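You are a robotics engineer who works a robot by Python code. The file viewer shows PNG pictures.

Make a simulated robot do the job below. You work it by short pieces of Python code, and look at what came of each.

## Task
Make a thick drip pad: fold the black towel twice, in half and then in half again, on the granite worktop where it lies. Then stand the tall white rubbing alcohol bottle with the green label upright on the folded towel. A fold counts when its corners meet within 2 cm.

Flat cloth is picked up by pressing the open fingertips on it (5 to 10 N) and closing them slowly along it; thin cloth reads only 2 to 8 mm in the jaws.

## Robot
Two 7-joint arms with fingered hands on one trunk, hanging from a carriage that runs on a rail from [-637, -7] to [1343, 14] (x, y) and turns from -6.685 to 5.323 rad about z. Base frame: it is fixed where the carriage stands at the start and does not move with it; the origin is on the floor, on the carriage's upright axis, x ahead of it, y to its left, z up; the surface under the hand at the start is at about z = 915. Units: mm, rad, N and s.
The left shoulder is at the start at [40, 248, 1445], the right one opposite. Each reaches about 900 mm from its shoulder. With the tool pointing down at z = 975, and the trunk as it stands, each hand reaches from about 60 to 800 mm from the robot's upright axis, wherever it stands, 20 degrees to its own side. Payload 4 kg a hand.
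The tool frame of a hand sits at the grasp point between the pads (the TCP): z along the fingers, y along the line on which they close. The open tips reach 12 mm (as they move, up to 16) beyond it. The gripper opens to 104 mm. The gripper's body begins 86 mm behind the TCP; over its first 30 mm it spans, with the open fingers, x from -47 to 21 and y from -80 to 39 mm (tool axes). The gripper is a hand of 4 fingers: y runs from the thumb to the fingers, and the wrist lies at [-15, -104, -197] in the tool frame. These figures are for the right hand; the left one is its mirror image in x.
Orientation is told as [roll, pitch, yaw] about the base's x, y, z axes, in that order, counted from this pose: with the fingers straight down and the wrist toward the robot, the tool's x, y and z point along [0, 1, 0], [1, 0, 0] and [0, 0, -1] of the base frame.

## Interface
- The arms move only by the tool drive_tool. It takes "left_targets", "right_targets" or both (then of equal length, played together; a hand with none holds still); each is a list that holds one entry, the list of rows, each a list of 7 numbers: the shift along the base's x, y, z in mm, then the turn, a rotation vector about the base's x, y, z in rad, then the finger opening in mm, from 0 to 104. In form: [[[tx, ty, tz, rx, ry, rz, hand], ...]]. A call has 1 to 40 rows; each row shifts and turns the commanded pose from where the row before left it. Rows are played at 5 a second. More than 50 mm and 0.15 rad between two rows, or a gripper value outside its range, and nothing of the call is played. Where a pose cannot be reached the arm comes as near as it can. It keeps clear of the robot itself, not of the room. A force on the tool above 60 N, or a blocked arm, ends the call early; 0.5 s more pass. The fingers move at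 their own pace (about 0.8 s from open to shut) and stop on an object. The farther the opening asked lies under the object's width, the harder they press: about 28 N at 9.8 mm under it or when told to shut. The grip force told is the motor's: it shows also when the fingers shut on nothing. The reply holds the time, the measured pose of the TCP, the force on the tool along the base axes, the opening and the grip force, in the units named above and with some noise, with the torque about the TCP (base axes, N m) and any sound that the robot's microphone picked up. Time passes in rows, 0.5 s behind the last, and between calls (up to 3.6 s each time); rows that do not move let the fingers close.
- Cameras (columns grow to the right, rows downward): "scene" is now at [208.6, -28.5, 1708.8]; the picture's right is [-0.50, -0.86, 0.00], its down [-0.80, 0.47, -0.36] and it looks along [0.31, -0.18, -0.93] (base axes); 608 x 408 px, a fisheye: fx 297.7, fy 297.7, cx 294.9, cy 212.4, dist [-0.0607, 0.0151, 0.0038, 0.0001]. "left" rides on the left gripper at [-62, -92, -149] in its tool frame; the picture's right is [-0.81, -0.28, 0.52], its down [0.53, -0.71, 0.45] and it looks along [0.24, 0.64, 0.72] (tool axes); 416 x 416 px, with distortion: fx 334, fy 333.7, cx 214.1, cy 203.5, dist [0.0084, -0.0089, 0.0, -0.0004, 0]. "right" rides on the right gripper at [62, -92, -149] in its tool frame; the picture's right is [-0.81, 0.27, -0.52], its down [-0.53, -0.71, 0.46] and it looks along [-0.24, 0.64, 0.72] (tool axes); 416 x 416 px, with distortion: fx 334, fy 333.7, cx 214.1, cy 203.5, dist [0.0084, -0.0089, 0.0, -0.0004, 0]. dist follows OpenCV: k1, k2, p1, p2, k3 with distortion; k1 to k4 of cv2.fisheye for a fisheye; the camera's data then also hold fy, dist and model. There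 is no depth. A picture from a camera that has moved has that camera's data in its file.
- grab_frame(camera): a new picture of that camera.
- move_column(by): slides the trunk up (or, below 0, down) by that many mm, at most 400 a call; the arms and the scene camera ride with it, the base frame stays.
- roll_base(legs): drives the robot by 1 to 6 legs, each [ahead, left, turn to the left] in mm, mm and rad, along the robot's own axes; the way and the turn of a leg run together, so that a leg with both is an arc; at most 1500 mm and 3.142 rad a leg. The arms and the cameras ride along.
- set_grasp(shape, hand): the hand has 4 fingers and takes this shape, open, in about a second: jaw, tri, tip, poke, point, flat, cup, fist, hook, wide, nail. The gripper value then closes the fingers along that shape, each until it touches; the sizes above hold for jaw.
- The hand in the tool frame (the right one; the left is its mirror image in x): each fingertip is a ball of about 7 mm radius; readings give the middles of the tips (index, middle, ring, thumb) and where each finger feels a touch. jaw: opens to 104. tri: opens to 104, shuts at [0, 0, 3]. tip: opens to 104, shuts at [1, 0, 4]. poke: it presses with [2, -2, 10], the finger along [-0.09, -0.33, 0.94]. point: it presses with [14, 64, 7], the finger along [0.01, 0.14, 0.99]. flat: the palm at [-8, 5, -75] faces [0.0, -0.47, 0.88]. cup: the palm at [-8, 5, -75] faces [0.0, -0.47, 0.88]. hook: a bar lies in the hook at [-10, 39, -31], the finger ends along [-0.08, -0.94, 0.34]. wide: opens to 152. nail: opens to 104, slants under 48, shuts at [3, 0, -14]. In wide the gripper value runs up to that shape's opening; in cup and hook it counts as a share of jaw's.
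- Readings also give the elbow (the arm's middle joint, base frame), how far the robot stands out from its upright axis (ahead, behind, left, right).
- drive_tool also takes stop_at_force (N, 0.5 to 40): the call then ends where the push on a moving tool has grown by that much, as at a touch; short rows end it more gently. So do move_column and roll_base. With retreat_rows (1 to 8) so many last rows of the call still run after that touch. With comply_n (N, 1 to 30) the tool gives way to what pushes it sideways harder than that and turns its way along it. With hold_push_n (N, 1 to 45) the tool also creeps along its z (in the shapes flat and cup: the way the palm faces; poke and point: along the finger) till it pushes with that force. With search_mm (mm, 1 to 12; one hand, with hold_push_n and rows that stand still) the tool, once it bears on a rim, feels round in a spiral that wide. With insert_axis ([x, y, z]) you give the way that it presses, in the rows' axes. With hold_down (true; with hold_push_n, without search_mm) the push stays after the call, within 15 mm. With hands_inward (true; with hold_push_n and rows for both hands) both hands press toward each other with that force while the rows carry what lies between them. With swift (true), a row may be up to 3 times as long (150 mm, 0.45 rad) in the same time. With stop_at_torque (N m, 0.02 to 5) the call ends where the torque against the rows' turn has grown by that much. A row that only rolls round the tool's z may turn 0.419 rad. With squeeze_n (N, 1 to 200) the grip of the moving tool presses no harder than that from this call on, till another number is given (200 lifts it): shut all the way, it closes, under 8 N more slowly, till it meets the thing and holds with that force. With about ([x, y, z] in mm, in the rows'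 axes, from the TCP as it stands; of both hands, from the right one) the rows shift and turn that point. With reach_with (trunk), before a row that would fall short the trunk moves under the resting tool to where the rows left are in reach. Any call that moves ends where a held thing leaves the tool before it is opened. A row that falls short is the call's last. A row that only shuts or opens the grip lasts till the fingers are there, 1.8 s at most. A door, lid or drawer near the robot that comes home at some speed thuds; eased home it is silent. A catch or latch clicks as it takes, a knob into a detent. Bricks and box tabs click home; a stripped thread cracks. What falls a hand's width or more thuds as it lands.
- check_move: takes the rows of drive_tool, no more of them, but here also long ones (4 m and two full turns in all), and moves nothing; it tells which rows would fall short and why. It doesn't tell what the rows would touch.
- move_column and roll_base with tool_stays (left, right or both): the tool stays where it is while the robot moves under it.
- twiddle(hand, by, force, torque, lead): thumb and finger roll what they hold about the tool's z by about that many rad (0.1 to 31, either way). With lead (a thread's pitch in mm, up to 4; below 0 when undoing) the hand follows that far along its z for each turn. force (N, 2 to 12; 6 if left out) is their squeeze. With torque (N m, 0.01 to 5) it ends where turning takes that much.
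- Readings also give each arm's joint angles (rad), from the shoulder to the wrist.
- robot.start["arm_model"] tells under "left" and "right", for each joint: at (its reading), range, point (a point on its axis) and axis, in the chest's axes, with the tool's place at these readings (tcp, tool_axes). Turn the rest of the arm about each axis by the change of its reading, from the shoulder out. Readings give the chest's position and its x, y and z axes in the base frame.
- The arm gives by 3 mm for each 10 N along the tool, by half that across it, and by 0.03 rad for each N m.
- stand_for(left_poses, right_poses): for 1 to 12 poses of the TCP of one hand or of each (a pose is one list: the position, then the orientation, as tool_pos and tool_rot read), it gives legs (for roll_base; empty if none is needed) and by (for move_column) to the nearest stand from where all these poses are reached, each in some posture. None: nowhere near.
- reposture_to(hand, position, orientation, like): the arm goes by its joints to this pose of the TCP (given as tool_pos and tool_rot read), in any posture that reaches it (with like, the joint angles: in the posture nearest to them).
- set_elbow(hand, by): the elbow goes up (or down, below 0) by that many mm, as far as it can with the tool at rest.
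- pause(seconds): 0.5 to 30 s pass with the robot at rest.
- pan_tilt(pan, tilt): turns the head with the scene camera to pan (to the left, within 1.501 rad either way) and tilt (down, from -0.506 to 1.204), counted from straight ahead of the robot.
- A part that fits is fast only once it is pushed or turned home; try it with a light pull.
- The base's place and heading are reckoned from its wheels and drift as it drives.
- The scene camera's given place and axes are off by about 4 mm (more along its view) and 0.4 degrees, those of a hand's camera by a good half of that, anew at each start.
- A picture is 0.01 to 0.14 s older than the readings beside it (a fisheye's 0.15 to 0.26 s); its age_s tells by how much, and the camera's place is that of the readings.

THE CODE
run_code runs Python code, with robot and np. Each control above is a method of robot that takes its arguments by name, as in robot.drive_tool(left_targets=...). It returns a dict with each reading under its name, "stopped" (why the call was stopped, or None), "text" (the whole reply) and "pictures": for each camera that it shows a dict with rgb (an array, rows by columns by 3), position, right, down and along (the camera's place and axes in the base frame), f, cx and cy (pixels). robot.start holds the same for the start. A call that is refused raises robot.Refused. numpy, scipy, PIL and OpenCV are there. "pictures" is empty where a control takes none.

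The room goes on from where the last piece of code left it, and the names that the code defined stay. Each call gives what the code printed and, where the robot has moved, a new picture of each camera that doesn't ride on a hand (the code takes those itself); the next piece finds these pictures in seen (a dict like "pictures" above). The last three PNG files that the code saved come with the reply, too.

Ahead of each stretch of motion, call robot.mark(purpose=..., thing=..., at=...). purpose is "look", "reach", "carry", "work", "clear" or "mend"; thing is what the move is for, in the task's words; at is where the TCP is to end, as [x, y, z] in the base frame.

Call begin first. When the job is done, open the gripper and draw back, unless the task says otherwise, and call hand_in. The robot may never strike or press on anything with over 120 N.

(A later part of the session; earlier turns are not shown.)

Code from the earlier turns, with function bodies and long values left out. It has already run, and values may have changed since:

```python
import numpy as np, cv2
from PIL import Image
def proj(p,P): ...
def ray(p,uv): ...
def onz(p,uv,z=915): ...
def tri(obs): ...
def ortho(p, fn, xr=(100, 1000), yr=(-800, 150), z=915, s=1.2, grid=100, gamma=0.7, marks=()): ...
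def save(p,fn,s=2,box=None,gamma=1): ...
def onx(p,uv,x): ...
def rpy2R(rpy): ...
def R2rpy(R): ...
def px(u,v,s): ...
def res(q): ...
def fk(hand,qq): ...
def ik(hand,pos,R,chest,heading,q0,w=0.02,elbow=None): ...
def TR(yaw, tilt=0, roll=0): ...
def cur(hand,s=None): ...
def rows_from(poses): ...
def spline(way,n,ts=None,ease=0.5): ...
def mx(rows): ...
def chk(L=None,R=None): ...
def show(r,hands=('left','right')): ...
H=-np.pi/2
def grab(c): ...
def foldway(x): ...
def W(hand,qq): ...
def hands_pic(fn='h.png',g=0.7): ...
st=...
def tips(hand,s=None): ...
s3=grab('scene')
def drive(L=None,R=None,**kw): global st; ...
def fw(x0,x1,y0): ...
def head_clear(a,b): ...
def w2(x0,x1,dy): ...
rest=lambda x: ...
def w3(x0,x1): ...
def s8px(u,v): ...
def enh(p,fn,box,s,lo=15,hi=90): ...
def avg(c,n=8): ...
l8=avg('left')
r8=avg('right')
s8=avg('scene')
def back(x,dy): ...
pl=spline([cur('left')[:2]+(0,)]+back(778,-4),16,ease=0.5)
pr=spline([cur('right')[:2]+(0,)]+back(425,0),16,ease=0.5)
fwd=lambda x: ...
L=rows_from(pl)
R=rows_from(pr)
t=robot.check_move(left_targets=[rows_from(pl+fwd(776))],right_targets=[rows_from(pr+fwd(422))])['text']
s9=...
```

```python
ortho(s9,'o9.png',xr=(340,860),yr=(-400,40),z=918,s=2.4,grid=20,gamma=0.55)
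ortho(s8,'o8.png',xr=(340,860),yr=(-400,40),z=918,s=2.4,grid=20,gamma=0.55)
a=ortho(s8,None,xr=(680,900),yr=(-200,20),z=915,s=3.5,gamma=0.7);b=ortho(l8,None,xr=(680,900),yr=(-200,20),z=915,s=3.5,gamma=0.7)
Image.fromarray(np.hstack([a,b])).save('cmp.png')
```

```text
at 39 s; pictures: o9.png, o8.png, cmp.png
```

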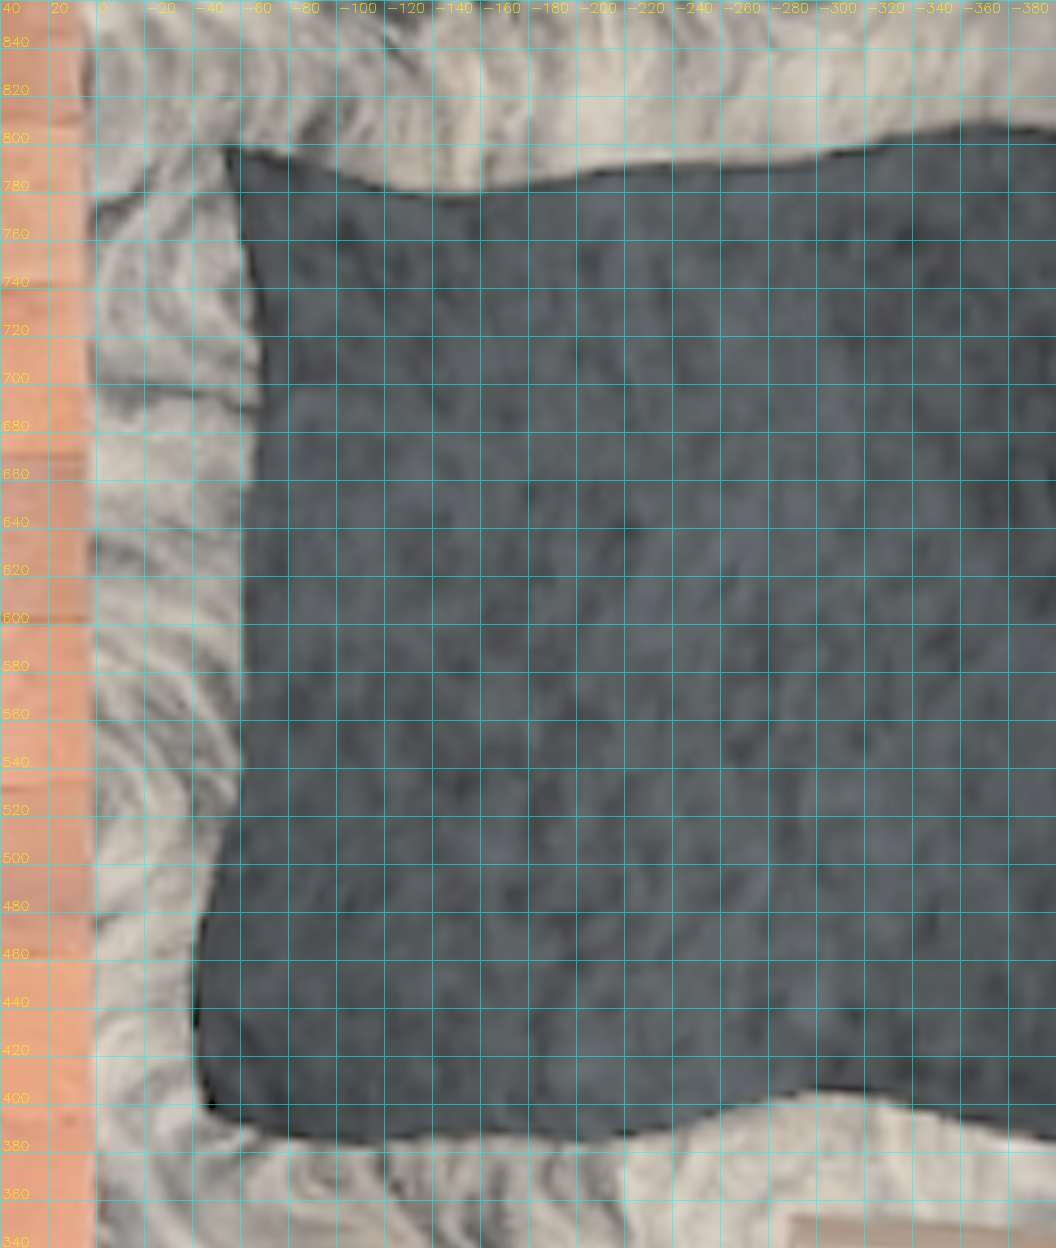

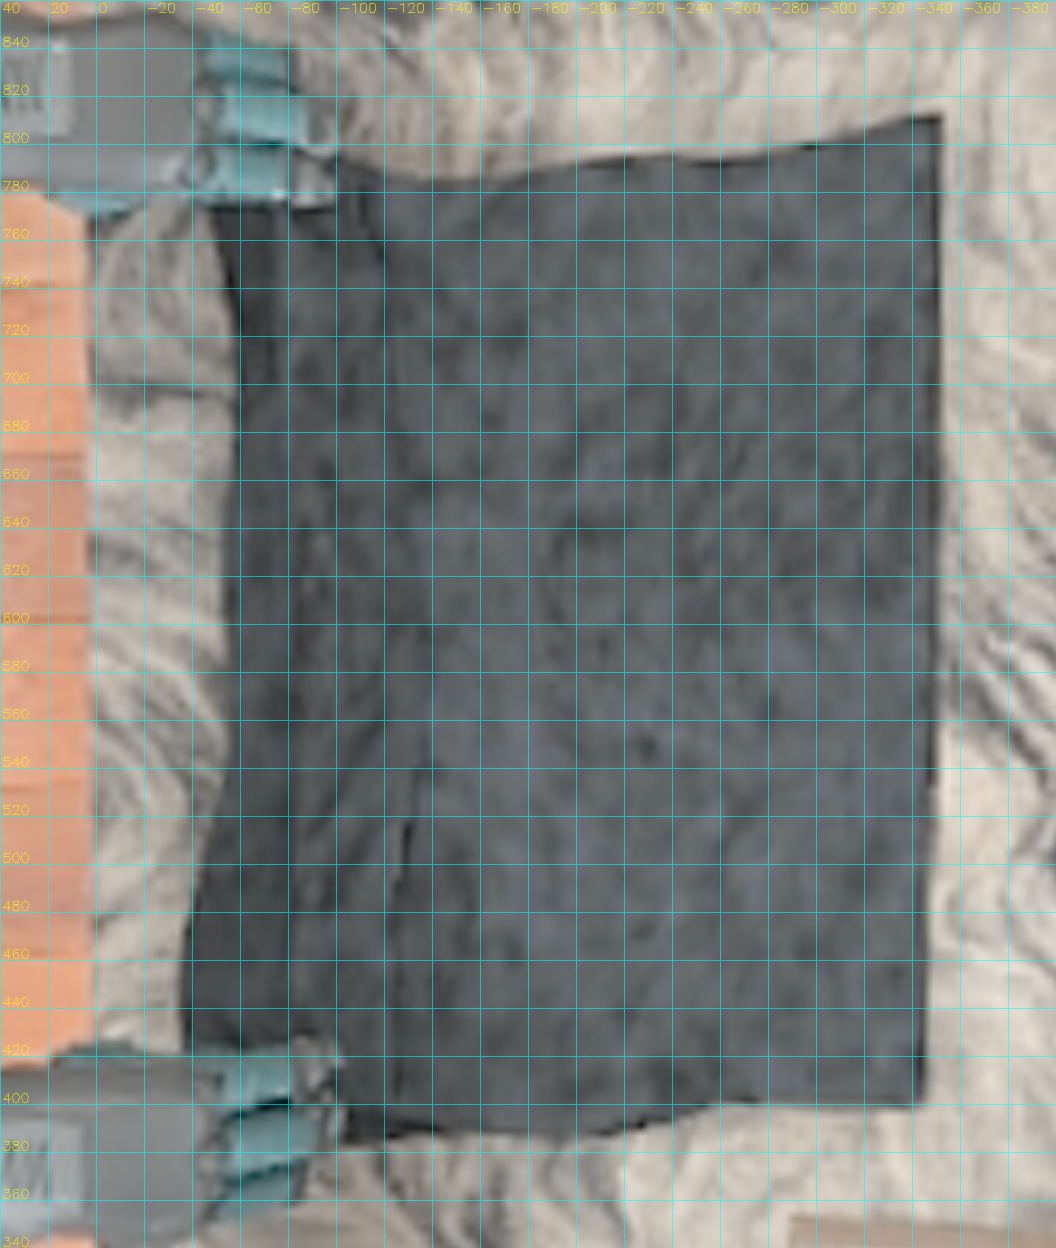

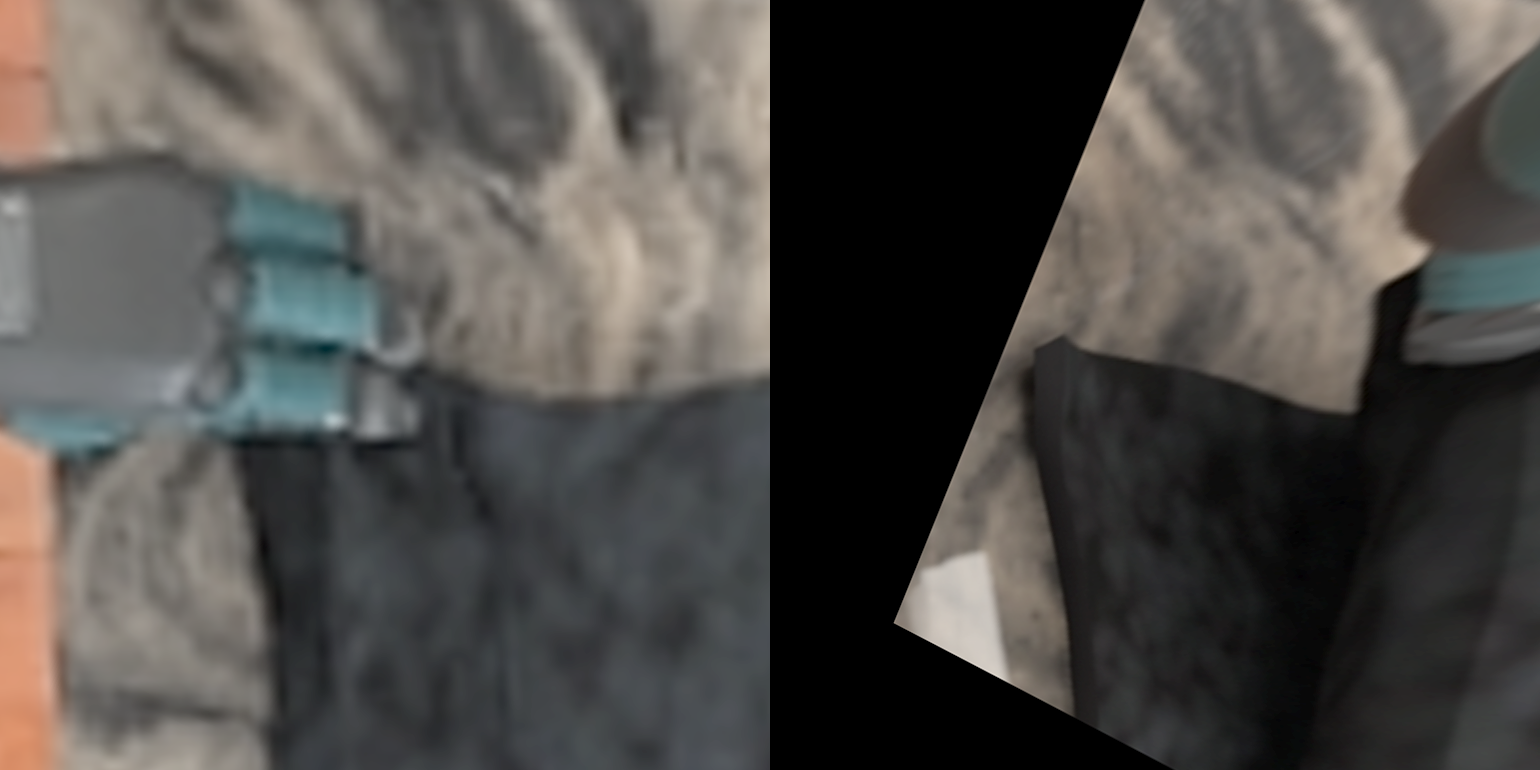

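```python
def fwd(x0,x1,ye): return [((x0,-430,1135),TR(H,0.26),0),((x0,-360,1118),TR(H,0.33),0),((x0,-290,1090),TR(H,0.42),0),((x1,-205,1025),TR(H,0.5),0),((x1,ye,962),TR(H,0.55),0)]
pl=spline([cur('left')[:2]+(0,)]+fwd(777,774,-135),18,ease=0.6)
pr=spline([cur('right')[:2]+(0,)]+fwd(424,421,-138),18,ease=0.6)
L=rows_from(pl);R=rows_from(pr);print(mx(L),mx(R))
t=robot.check_move(left_targets=[L],right_targets=[R])['text'];print(t[:30])
if t.startswith('every'):
    robot.mark(purpose="work",thing="black towel, first fold",at=[774,-135,962])
    drive(L,R);show(st)
    l10,r10=hands_pic(g=0.5)
    s10=avg('scene');enh(s10,'zs.png',(205,260,395,400),8,5,80)
    ortho(s10,'o10.png',xr=(340,860),yr=(-400,40),z=925,s=2.4,grid=20,gamma=0.55)
```

```text
(np.float64(32.2), np.float64(0.038)) (np.float64(31.7), np.float64(0.038))
every row is in reach
left fin
t 42.8 stopped None
left_tool_pos: [774.3, -135.5, 962.5]
left_tool_rot: [-0.004, -0.546, -1.571]
left_wrist_force: [-0.4, -0.3, 0.3]
left_moment: [0.0, 0.02, 0.02]
left_opening: 1.8
left_grasp_force: 28.4
left_fingertips: [[-4.5, 10.8, 4.0], [11.0, 7.6, 3.2], [26.8, 3.0, -0.2], [-1.3, -2.2, 0.4]]
left_joint angles: [-0.569, 0.731, -1.103, 1.775, -1.646, -1.215, 2.149]
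left_elbow: [1050.1, 90.6, 1312.5]
right_tool_pos: [421.5, -138.5, 962.5]
right_tool_rot: [0.003, -0.547, -1.57]
right_wrist_force: [0.0, 0.4, -0.1]
right_moment: [0.02, -0.01, -0.02]
right_opening: 1.8
right_grasp_force: 27.9
right_fingertips: [[7.3, 11.8, 4.6], [-10.8, 6.1, 2.3], [-26.7, 2.5, -0.2], [2.5, -1.7, 0.4]]
right_joint angles: [-0.689, 0.71, -0.929, 1.782, -1.735, -1.094, 2.185]
right_elbow: [165.3, 123.9, 1323.9]
left joints allow a turn about the tool's z of: [1.571, -2.443]
right joints allow a turn about the tool's z of: [2.618, -1.396]
trunk travel left (down, up): [-662.0, 101.0]
robot x, y, heading: [605.9, 6.5, -1.578]
chest position: [604.5, 6.0, 1538.7]
at 43 s; pictures: scene, h.png, zs.png, o10.png
```

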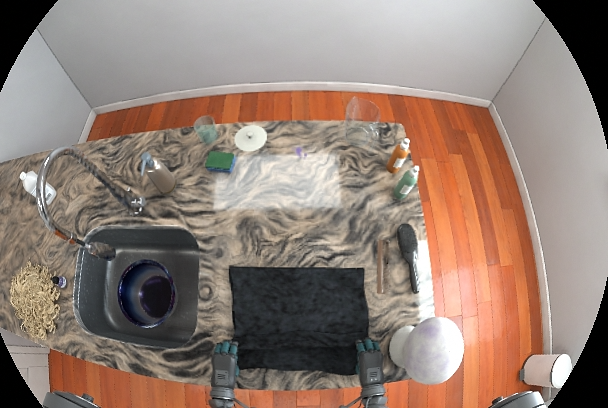

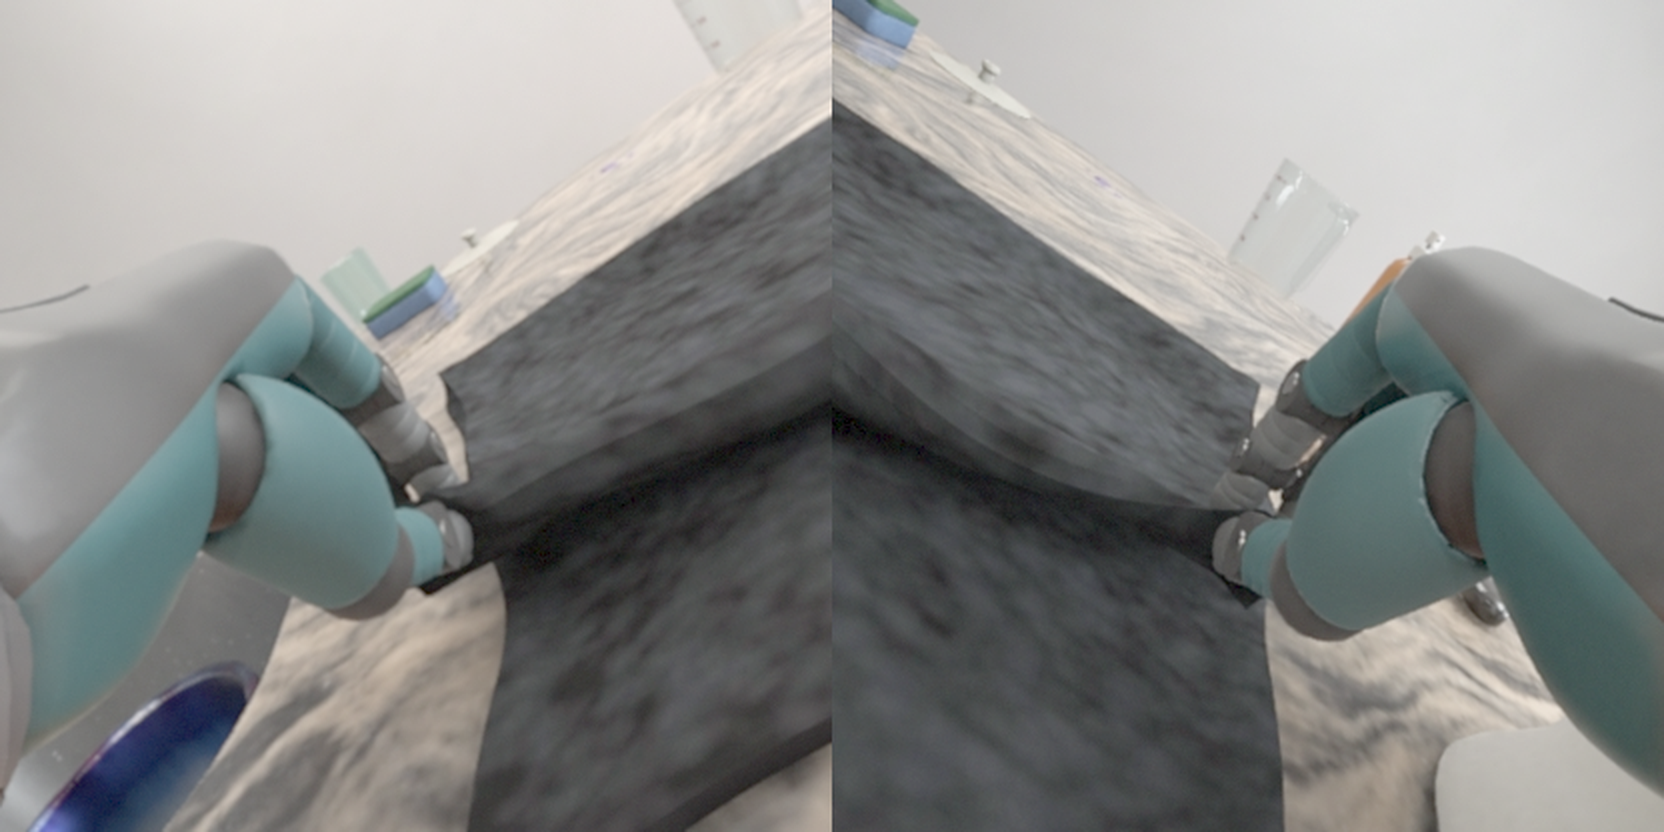

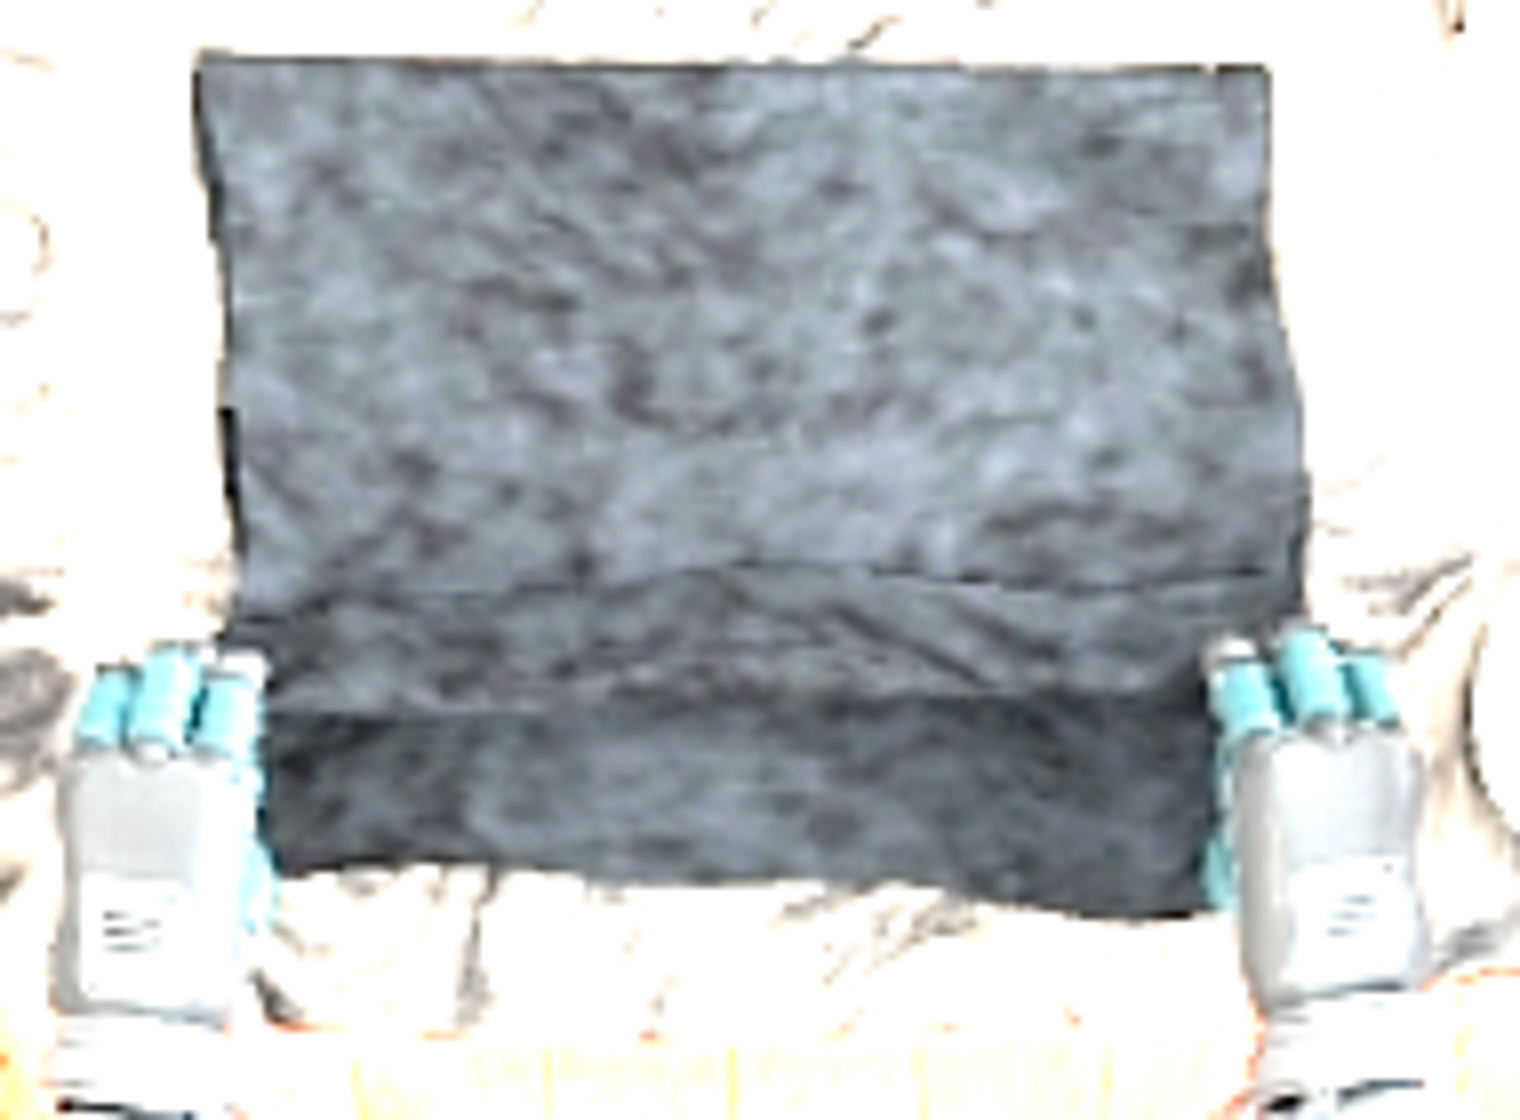

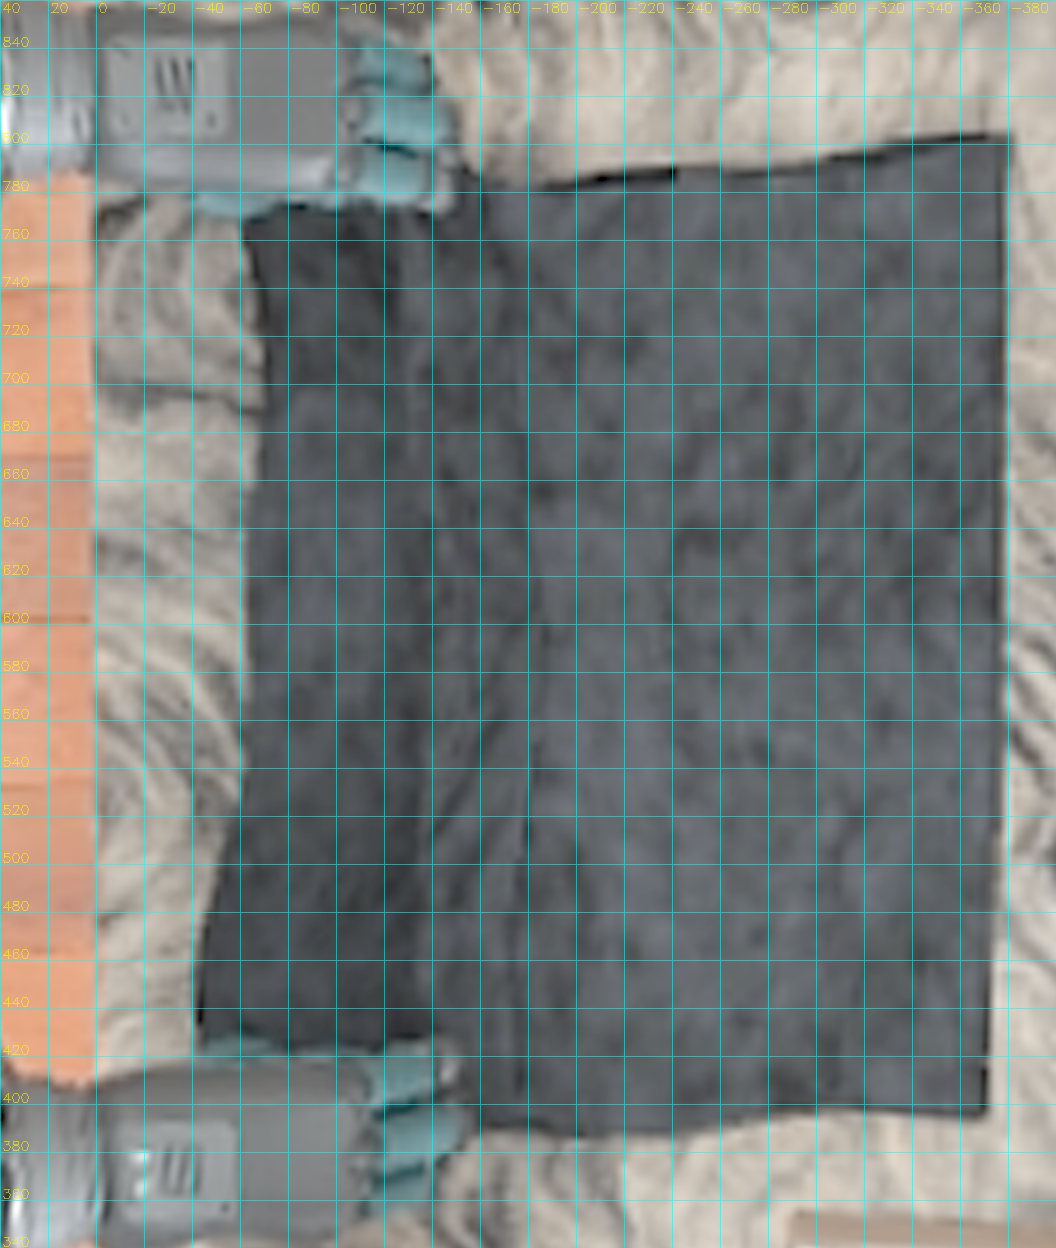

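```python
robot.mark(purpose="work",thing="black towel, first fold",at=[774,-115,941])
L=rows_from(spline([cur('left')[:2]+(0,),((774,-115,941),TR(H,0.47),0)],4))
R=rows_from(spline([cur('right')[:2]+(0,),((421,-113,941),TR(H,0.47),0)],4))
drive(L,R);show(st)
l11,r11=hands_pic(g=0.5)
s11=avg('scene');enh(s11,'zs.png',(205,260,395,400),8,5,80)
ortho(s11,'o11.png',xr=(340,860),yr=(-400,40),z=928,s=2.4,grid=20,gamma=0.55)
```

```text
t 44.1 stopped None
left_tool_pos: [772.8, -113.7, 940.7]
left_tool_rot: [0.0, -0.469, -1.572]
left_wrist_force: [0.0, -0.3, 1.0]
left_moment: [-0.01, 0.01, -0.01]
left_opening: 1.8
left_grasp_force: 27.1
left_fingertips: [[-4.5, 10.8, 4.0], [11.0, 7.6, 3.2], [26.8, 3.0, -0.2], [-1.3, -2.2, 0.4]]
left_joint angles: [-0.578, 0.71, -1.11, 1.731, -1.604, -1.183, 2.15]
left_elbow: [1043.0, 98.4, 1308.5]
right_tool_pos: [419.9, -112.0, 941.1]
right_tool_rot: [-0.002, -0.469, -1.57]
right_wrist_force: [1.3, 0.1, 0.5]
right_moment: [-0.02, -0.01, 0.02]
right_opening: 1.8
right_grasp_force: 28.4
right_fingertips: [[7.3, 11.8, 4.6], [-10.8, 6.1, 2.3], [-26.7, 2.5, -0.2], [2.5, -1.7, 0.4]]
right_joint angles: [-0.705, 0.693, -0.937, 1.742, -1.7, -1.077, 2.185]
right_elbow: [169.6, 125.2, 1324.3]
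left joints allow a turn about the tool's z of: [4.887, -2.443]
right joints allow a turn about the tool's z of: [2.618, -1.396]
trunk travel left (down, up): [-662.0, 101.0]
robot x, y, heading: [605.9, 6.5, -1.578]
chest position: [604.5, 6.0, 1538.7]
at 44 s; pictures: scene, h.png, zs.png, o11.png
```

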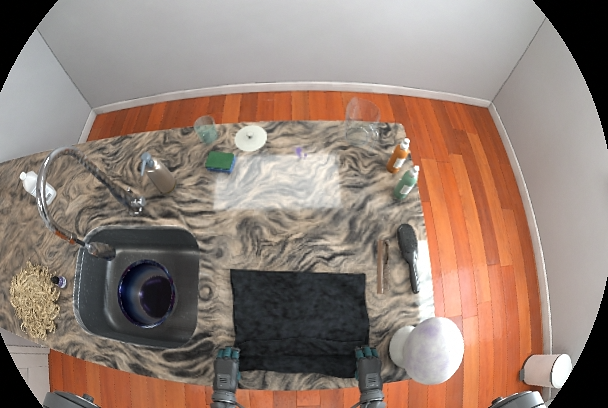

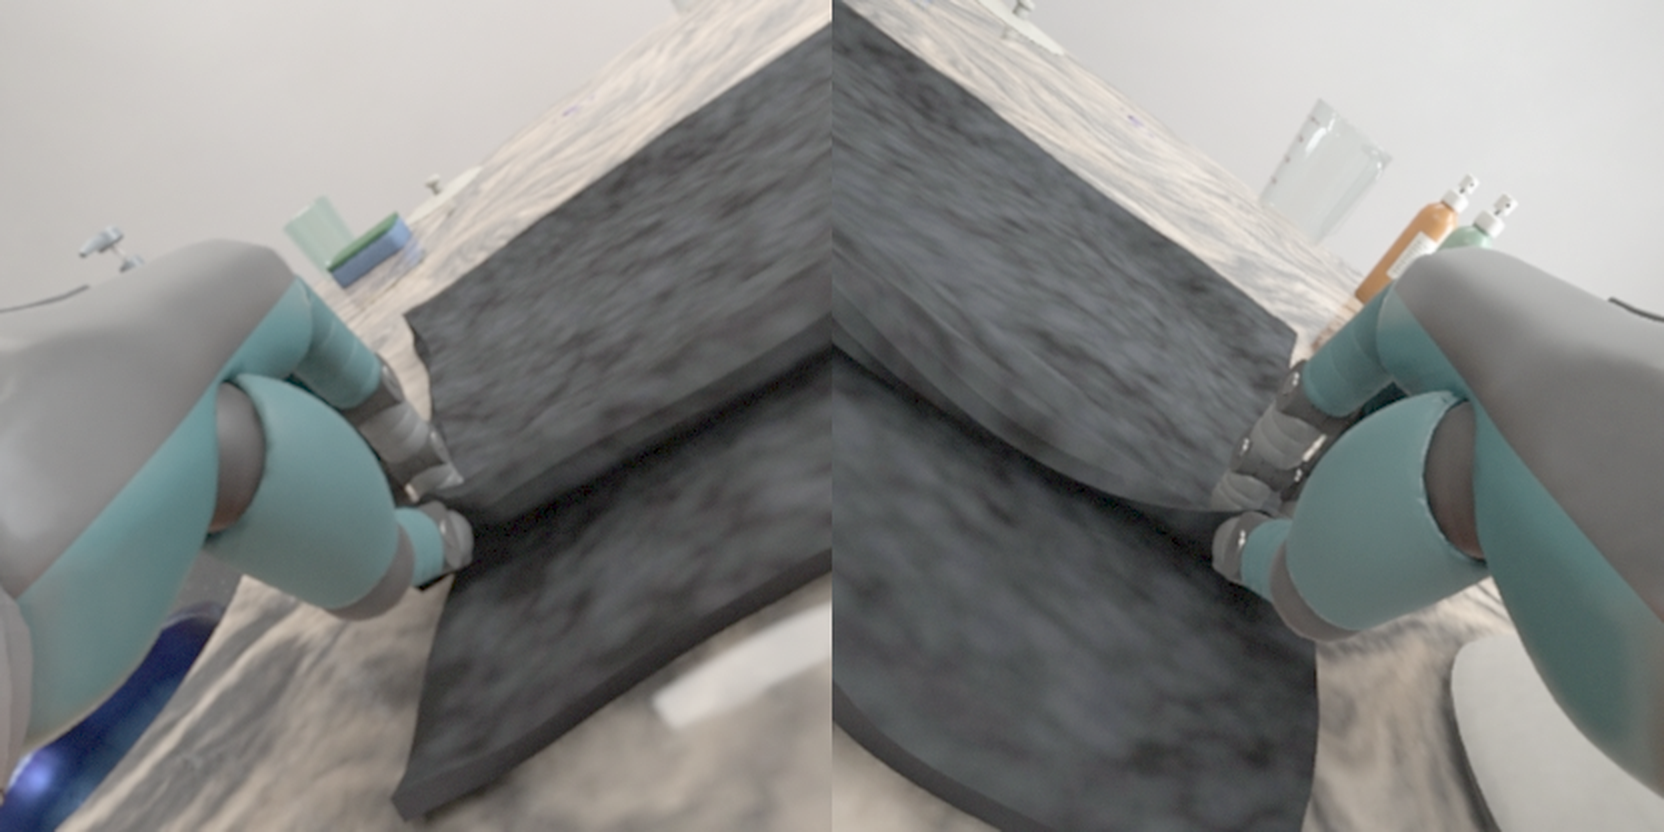

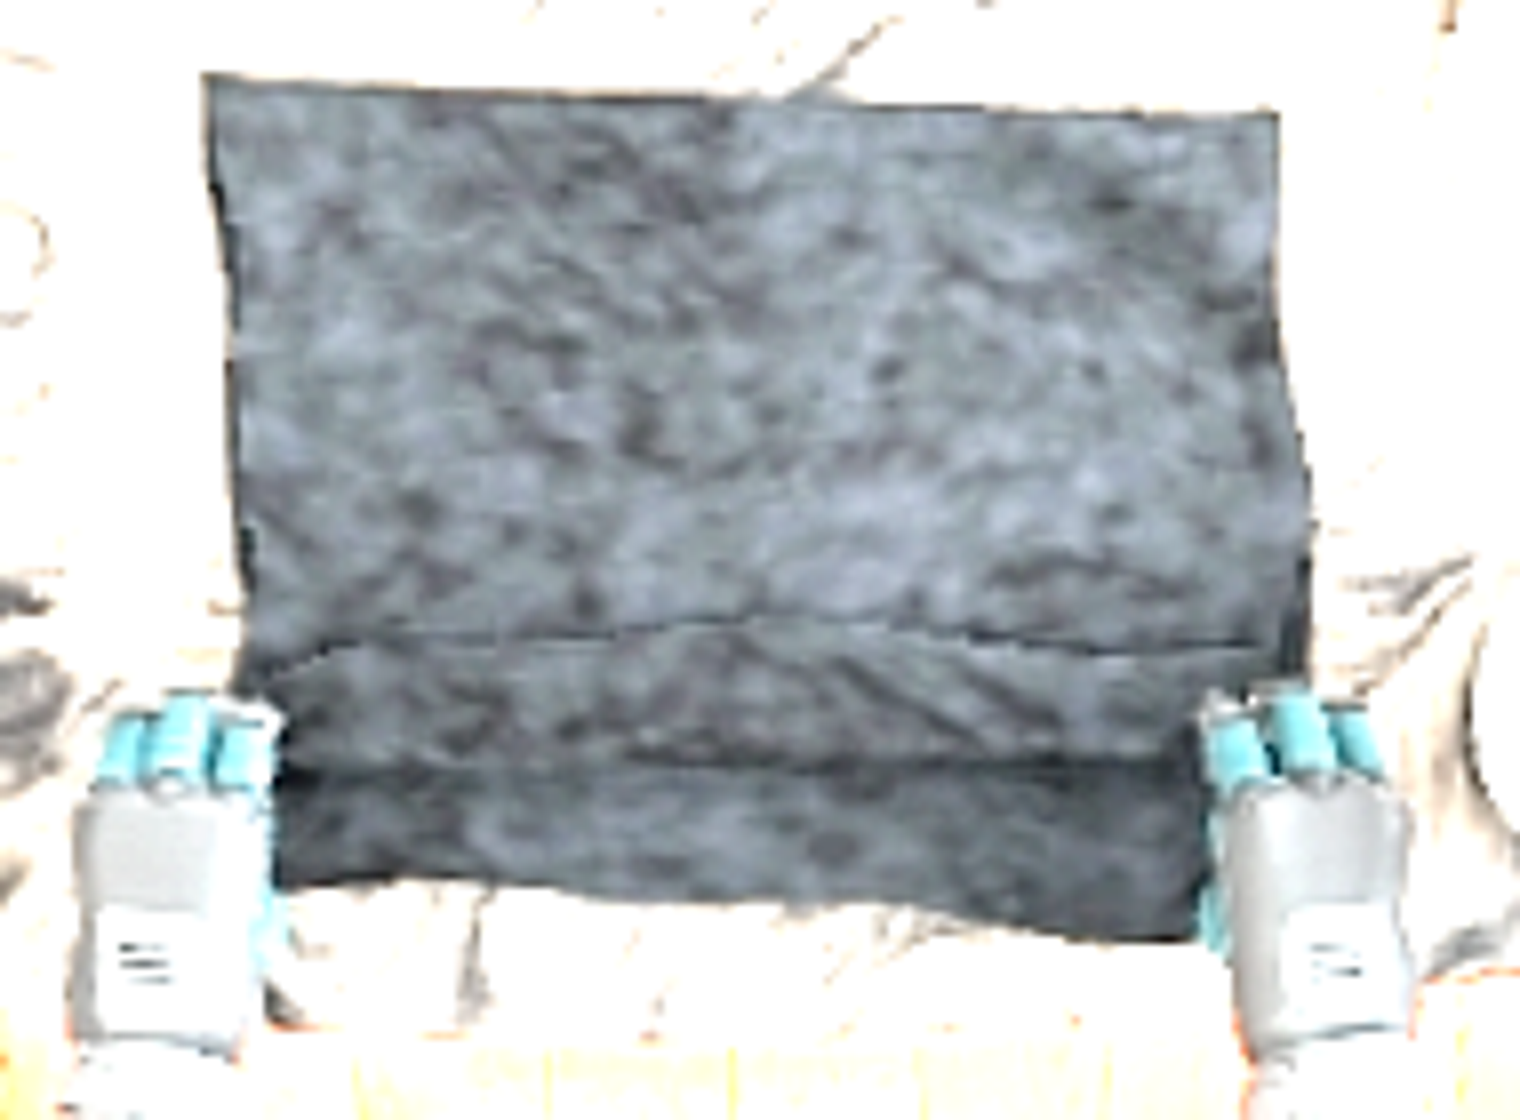

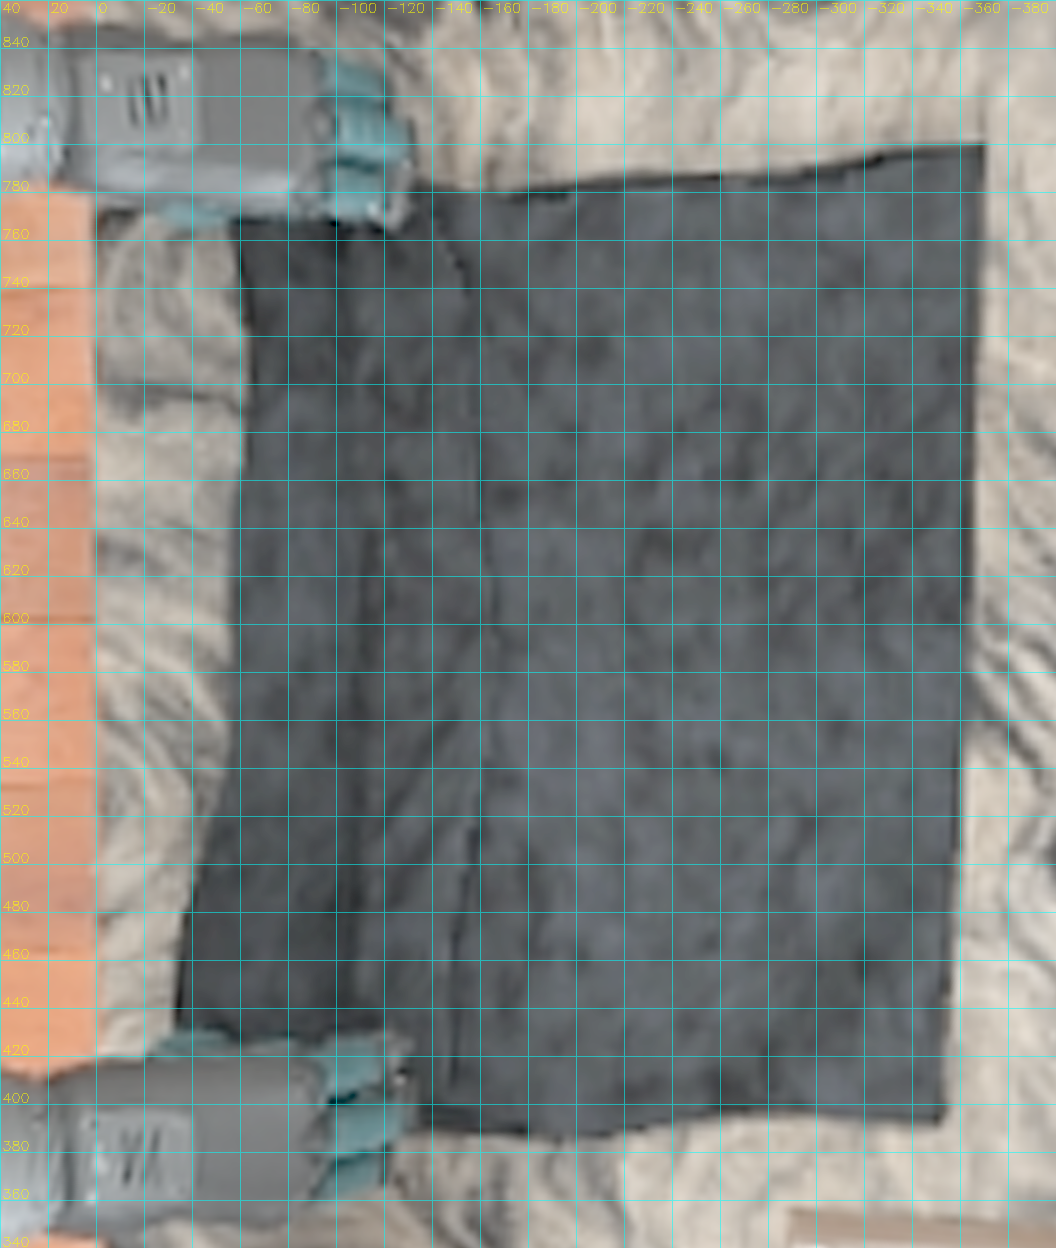

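```python
from scipy import ndimage as ndi
def tex(p,xr,yr,z,s=1):
    g=ortho(p,None,xr=xr,yr=yr,z=z,s=s,grid=0,gamma=1).astype(np.float32).mean(2)
    return g
def hp(g,s=1): 
    g=np.clip(g,0,60);return ndi.gaussian_filter(g,1.0*s)-ndi.gaussian_filter(g,9*s)
ref=hp(tex(s3,(380,820),(-700,0),920))   # row=820-x, col=0-y
def match(p,xc,yc,z,hx=40,hy=40,flip=False):
    t=hp(tex(p,(xc-hx-25,xc+hx+25),(yc-hy-25,yc+hy+25),z))[25:-25,25:-25]
    if flip: t=t[:,::-1]
    m=cv2.matchTemplate(ref,np.ascontiguousarray(t),cv2.TM_CCOEFF_NORMED)
    i,j=np.unravel_index(m.argmax(),m.shape)
    return round(float(m.max()),2),820-(i+hx),-(j+hy)
for xc in (730,660,590,520,460):
    for yc in (-215,-290):
        sc,xm,ym=match(s11,xc,yc,925,flip=True)
        print(xc,yc,sc,'material',xm,ym,'dx',xc-xm,'c_top',yc+ym)
for xc in (700,600,500):
    sc,xm,ym=match(s11,xc,-82,920,hx=55,hy=14);print('bottom',xc,sc,xm,ym,'dx',xc-xm,'c_bot',-82-ym)
```

```text
730 -215 0.92 material 740 -508 dx -10 c_top -723
730 -290 0.87 material 741 -432 dx -11 c_top -722
660 -215 0.94 material 670 -509 dx -10 c_top -724
660 -290 0.9 material 671 -433 dx -11 c_top -723
590 -215 0.89 material 600 -507 dx -10 c_top -722
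590 -290 0.9 material 602 -431 dx -12 c_top -721
520 -215 0.77 material 530 -502 dx -10 c_top -717
520 -290 0.87 material 531 -426 dx -11 c_top -716
460 -215 0.58 material 467 -496 dx -7 c_top -711
460 -290 0.52 material 469 -420 dx -9 c_top -710
bottom 700 0.93 702 -57 dx -2 c_bot -25
bottom 600 0.93 603 -59 dx -3 c_bot -23
bottom 500 0.91 503 -62 dx -3 c_bot -20
at 44 s; pictures: none, as the robot has not moved
```

```python
robot.mark(purpose="work",thing="black towel, first fold",at=[773,-106,963])
L=rows_from(spline([cur('left')[:2]+(0,),((773,-114,957),TR(H,0.47),0),((773,-106,963),TR(H,0.47),0)],4))
R=rows_from(spline([cur('right')[:2]+(0,),((420,-112,957),TR(H,0.47),0),((420,-102,963),TR(H,0.47),0)],4))
drive(L,R);print(st['left_tool_pos'],st['right_tool_pos'],st['left_opening'],st['right_opening'])
s12=avg('scene')
def report(p,ys=(-215,-290),yb=-78):
    for xc in (730,660,590,520,460):
        for yc in ys:
            sc,xm,ym=match(p,xc,yc,925,flip=True)
            print(xc,yc,sc,'material',xm,ym,'dx',xc-xm,'c_top',yc+ym)
    if yb:
      for xc in (700,600,500):
        sc,xm,ym=match(p,xc,yb,920,hx=55,hy=12);print('bottom',xc,sc,xm,ym,'dx',xc-xm,'c_bot',yb-ym)
report(s12)
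ortho(s12,'o12.png',xr=(340,860),yr=(-400,40),z=928,s=2.4,grid=20,gamma=0.55)
```

```text
[773.2, -108.0, 962.6] [421.4, -102.2, 963.3] 1.8 1.8
730 -215 0.91 material 740 -494 dx -10 c_top -709
730 -290 0.91 material 742 -419 dx -12 c_top -709
660 -215 0.93 material 670 -494 dx -10 c_top -709
660 -290 0.85 material 672 -419 dx -12 c_top -709
590 -215 0.89 material 601 -492 dx -11 c_top -707
590 -290 0.91 material 602 -417 dx -12 c_top -707
520 -215 0.82 material 530 -488 dx -10 c_top -703
520 -290 0.86 material 531 -412 dx -11 c_top -702
460 -215 0.63 material 466 -481 dx -6 c_top -696
460 -290 0.61 material 469 -406 dx -9 c_top -696
bottom 700 0.91 702 -53 dx -2 c_bot -25
bottom 600 0.94 603 -56 dx -3 c_bot -22
bottom 500 0.83 503 -58 dx -3 c_bot -20
at 45 s; pictures: scene, o12.png
```

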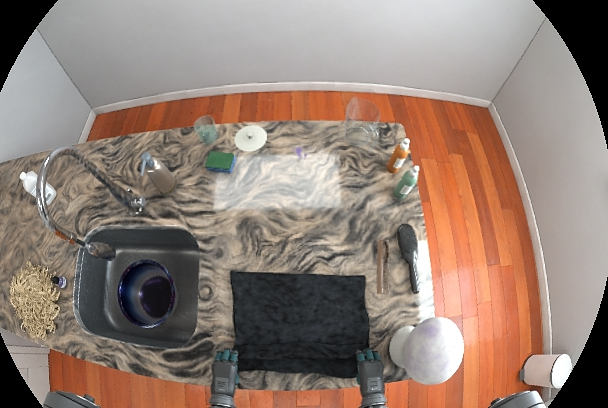

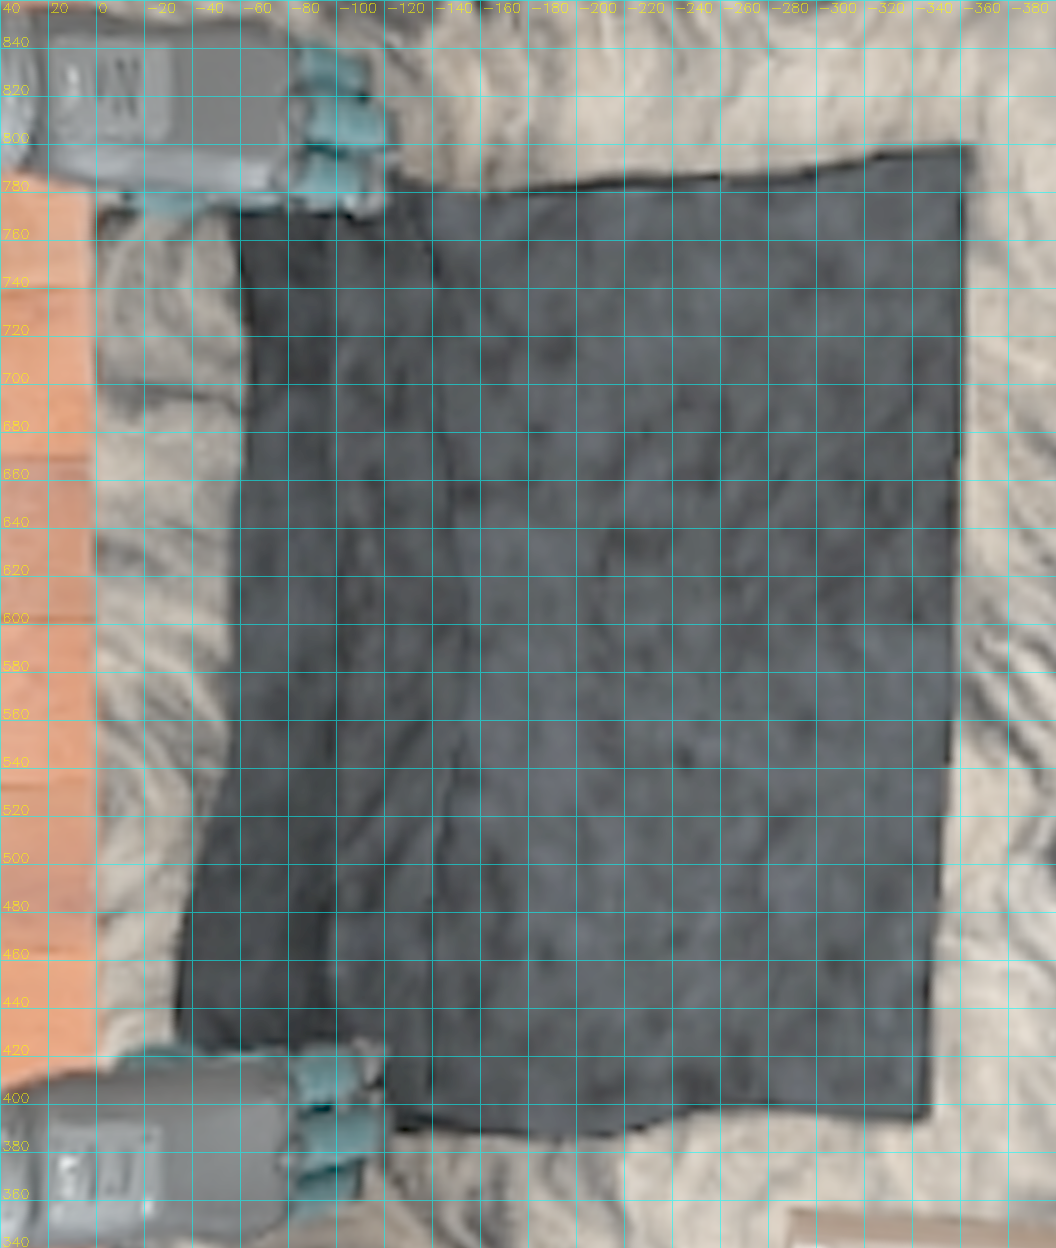

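```python
robot.mark(purpose="clear",thing="black towel, let go of the first fold",at=[773,-85,975])
def rel(hand,x,y):
    c=cur(hand)
    return rows_from([c[:2]+(0,),((x,y+2,955),TR(H,0.47),0),((x,y+4,949),TR(H,0.47),0),((x,y+6,950),TR(H,0.47),16),((x,y+10,952),TR(H,0.47),30),((x,y+18,958),TR(H,0.47),32),((x,y+24,970),TR(H,0.47),32),((x,y+25,978),TR(H,0.47),32)])
drive(rel('left',773,-108),rel('right',421,-102));show(st)
l13,r13=hands_pic(g=0.5)
s13=avg('scene');enh(s13,'zs.png',(205,260,395,400),8,5,80)
```

```text
t 47.2 stopped None
left_tool_pos: [773.7, -81.3, 979.8]
left_tool_rot: [0.0, -0.473, -1.567]
left_wrist_force: [-0.5, -0.7, 0.3]
left_moment: [-0.01, 0.01, 0.02]
left_opening: 31.1
left_grasp_force: 0.0
left_fingertips: [[-6.2, 23.5, 4.7], [10.5, 23.9, 4.1], [27.9, 24.1, -1.0], [0.6, -23.2, 3.6]]
left_joint angles: [-0.668, 0.766, -1.131, 1.848, -1.642, -1.26, 2.11]
left_elbow: [1058.3, 110.1, 1330.0]
right_tool_pos: [420.5, -77.1, 976.6]
right_tool_rot: [-0.002, -0.467, -1.57]
right_wrist_force: [-0.8, 0.0, 0.1]
right_moment: [0.01, 0.0, 0.0]
right_opening: 31.1
right_grasp_force: 0.1
right_fingertips: [[5.2, 23.6, 3.9], [-10.0, 22.8, 3.4], [-28.0, 23.1, -0.3], [0.2, -23.3, 3.6]]
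right_joint angles: [-0.806, 0.756, -0.958, 1.85, -1.73, -1.152, 2.155]
right_elbow: [156.1, 142.3, 1349.8]
left joints allow a turn about the tool's z of: [1.571, -2.443]
right joints allow a turn about the tool's z of: [2.618, -1.396]
trunk travel left (down, up): [-662.0, 101.0]
robot x, y, heading: [605.9, 6.5, -1.578]
chest position: [604.5, 6.1, 1538.7]
at 47 s; pictures: scene, h.png, zs.png
```

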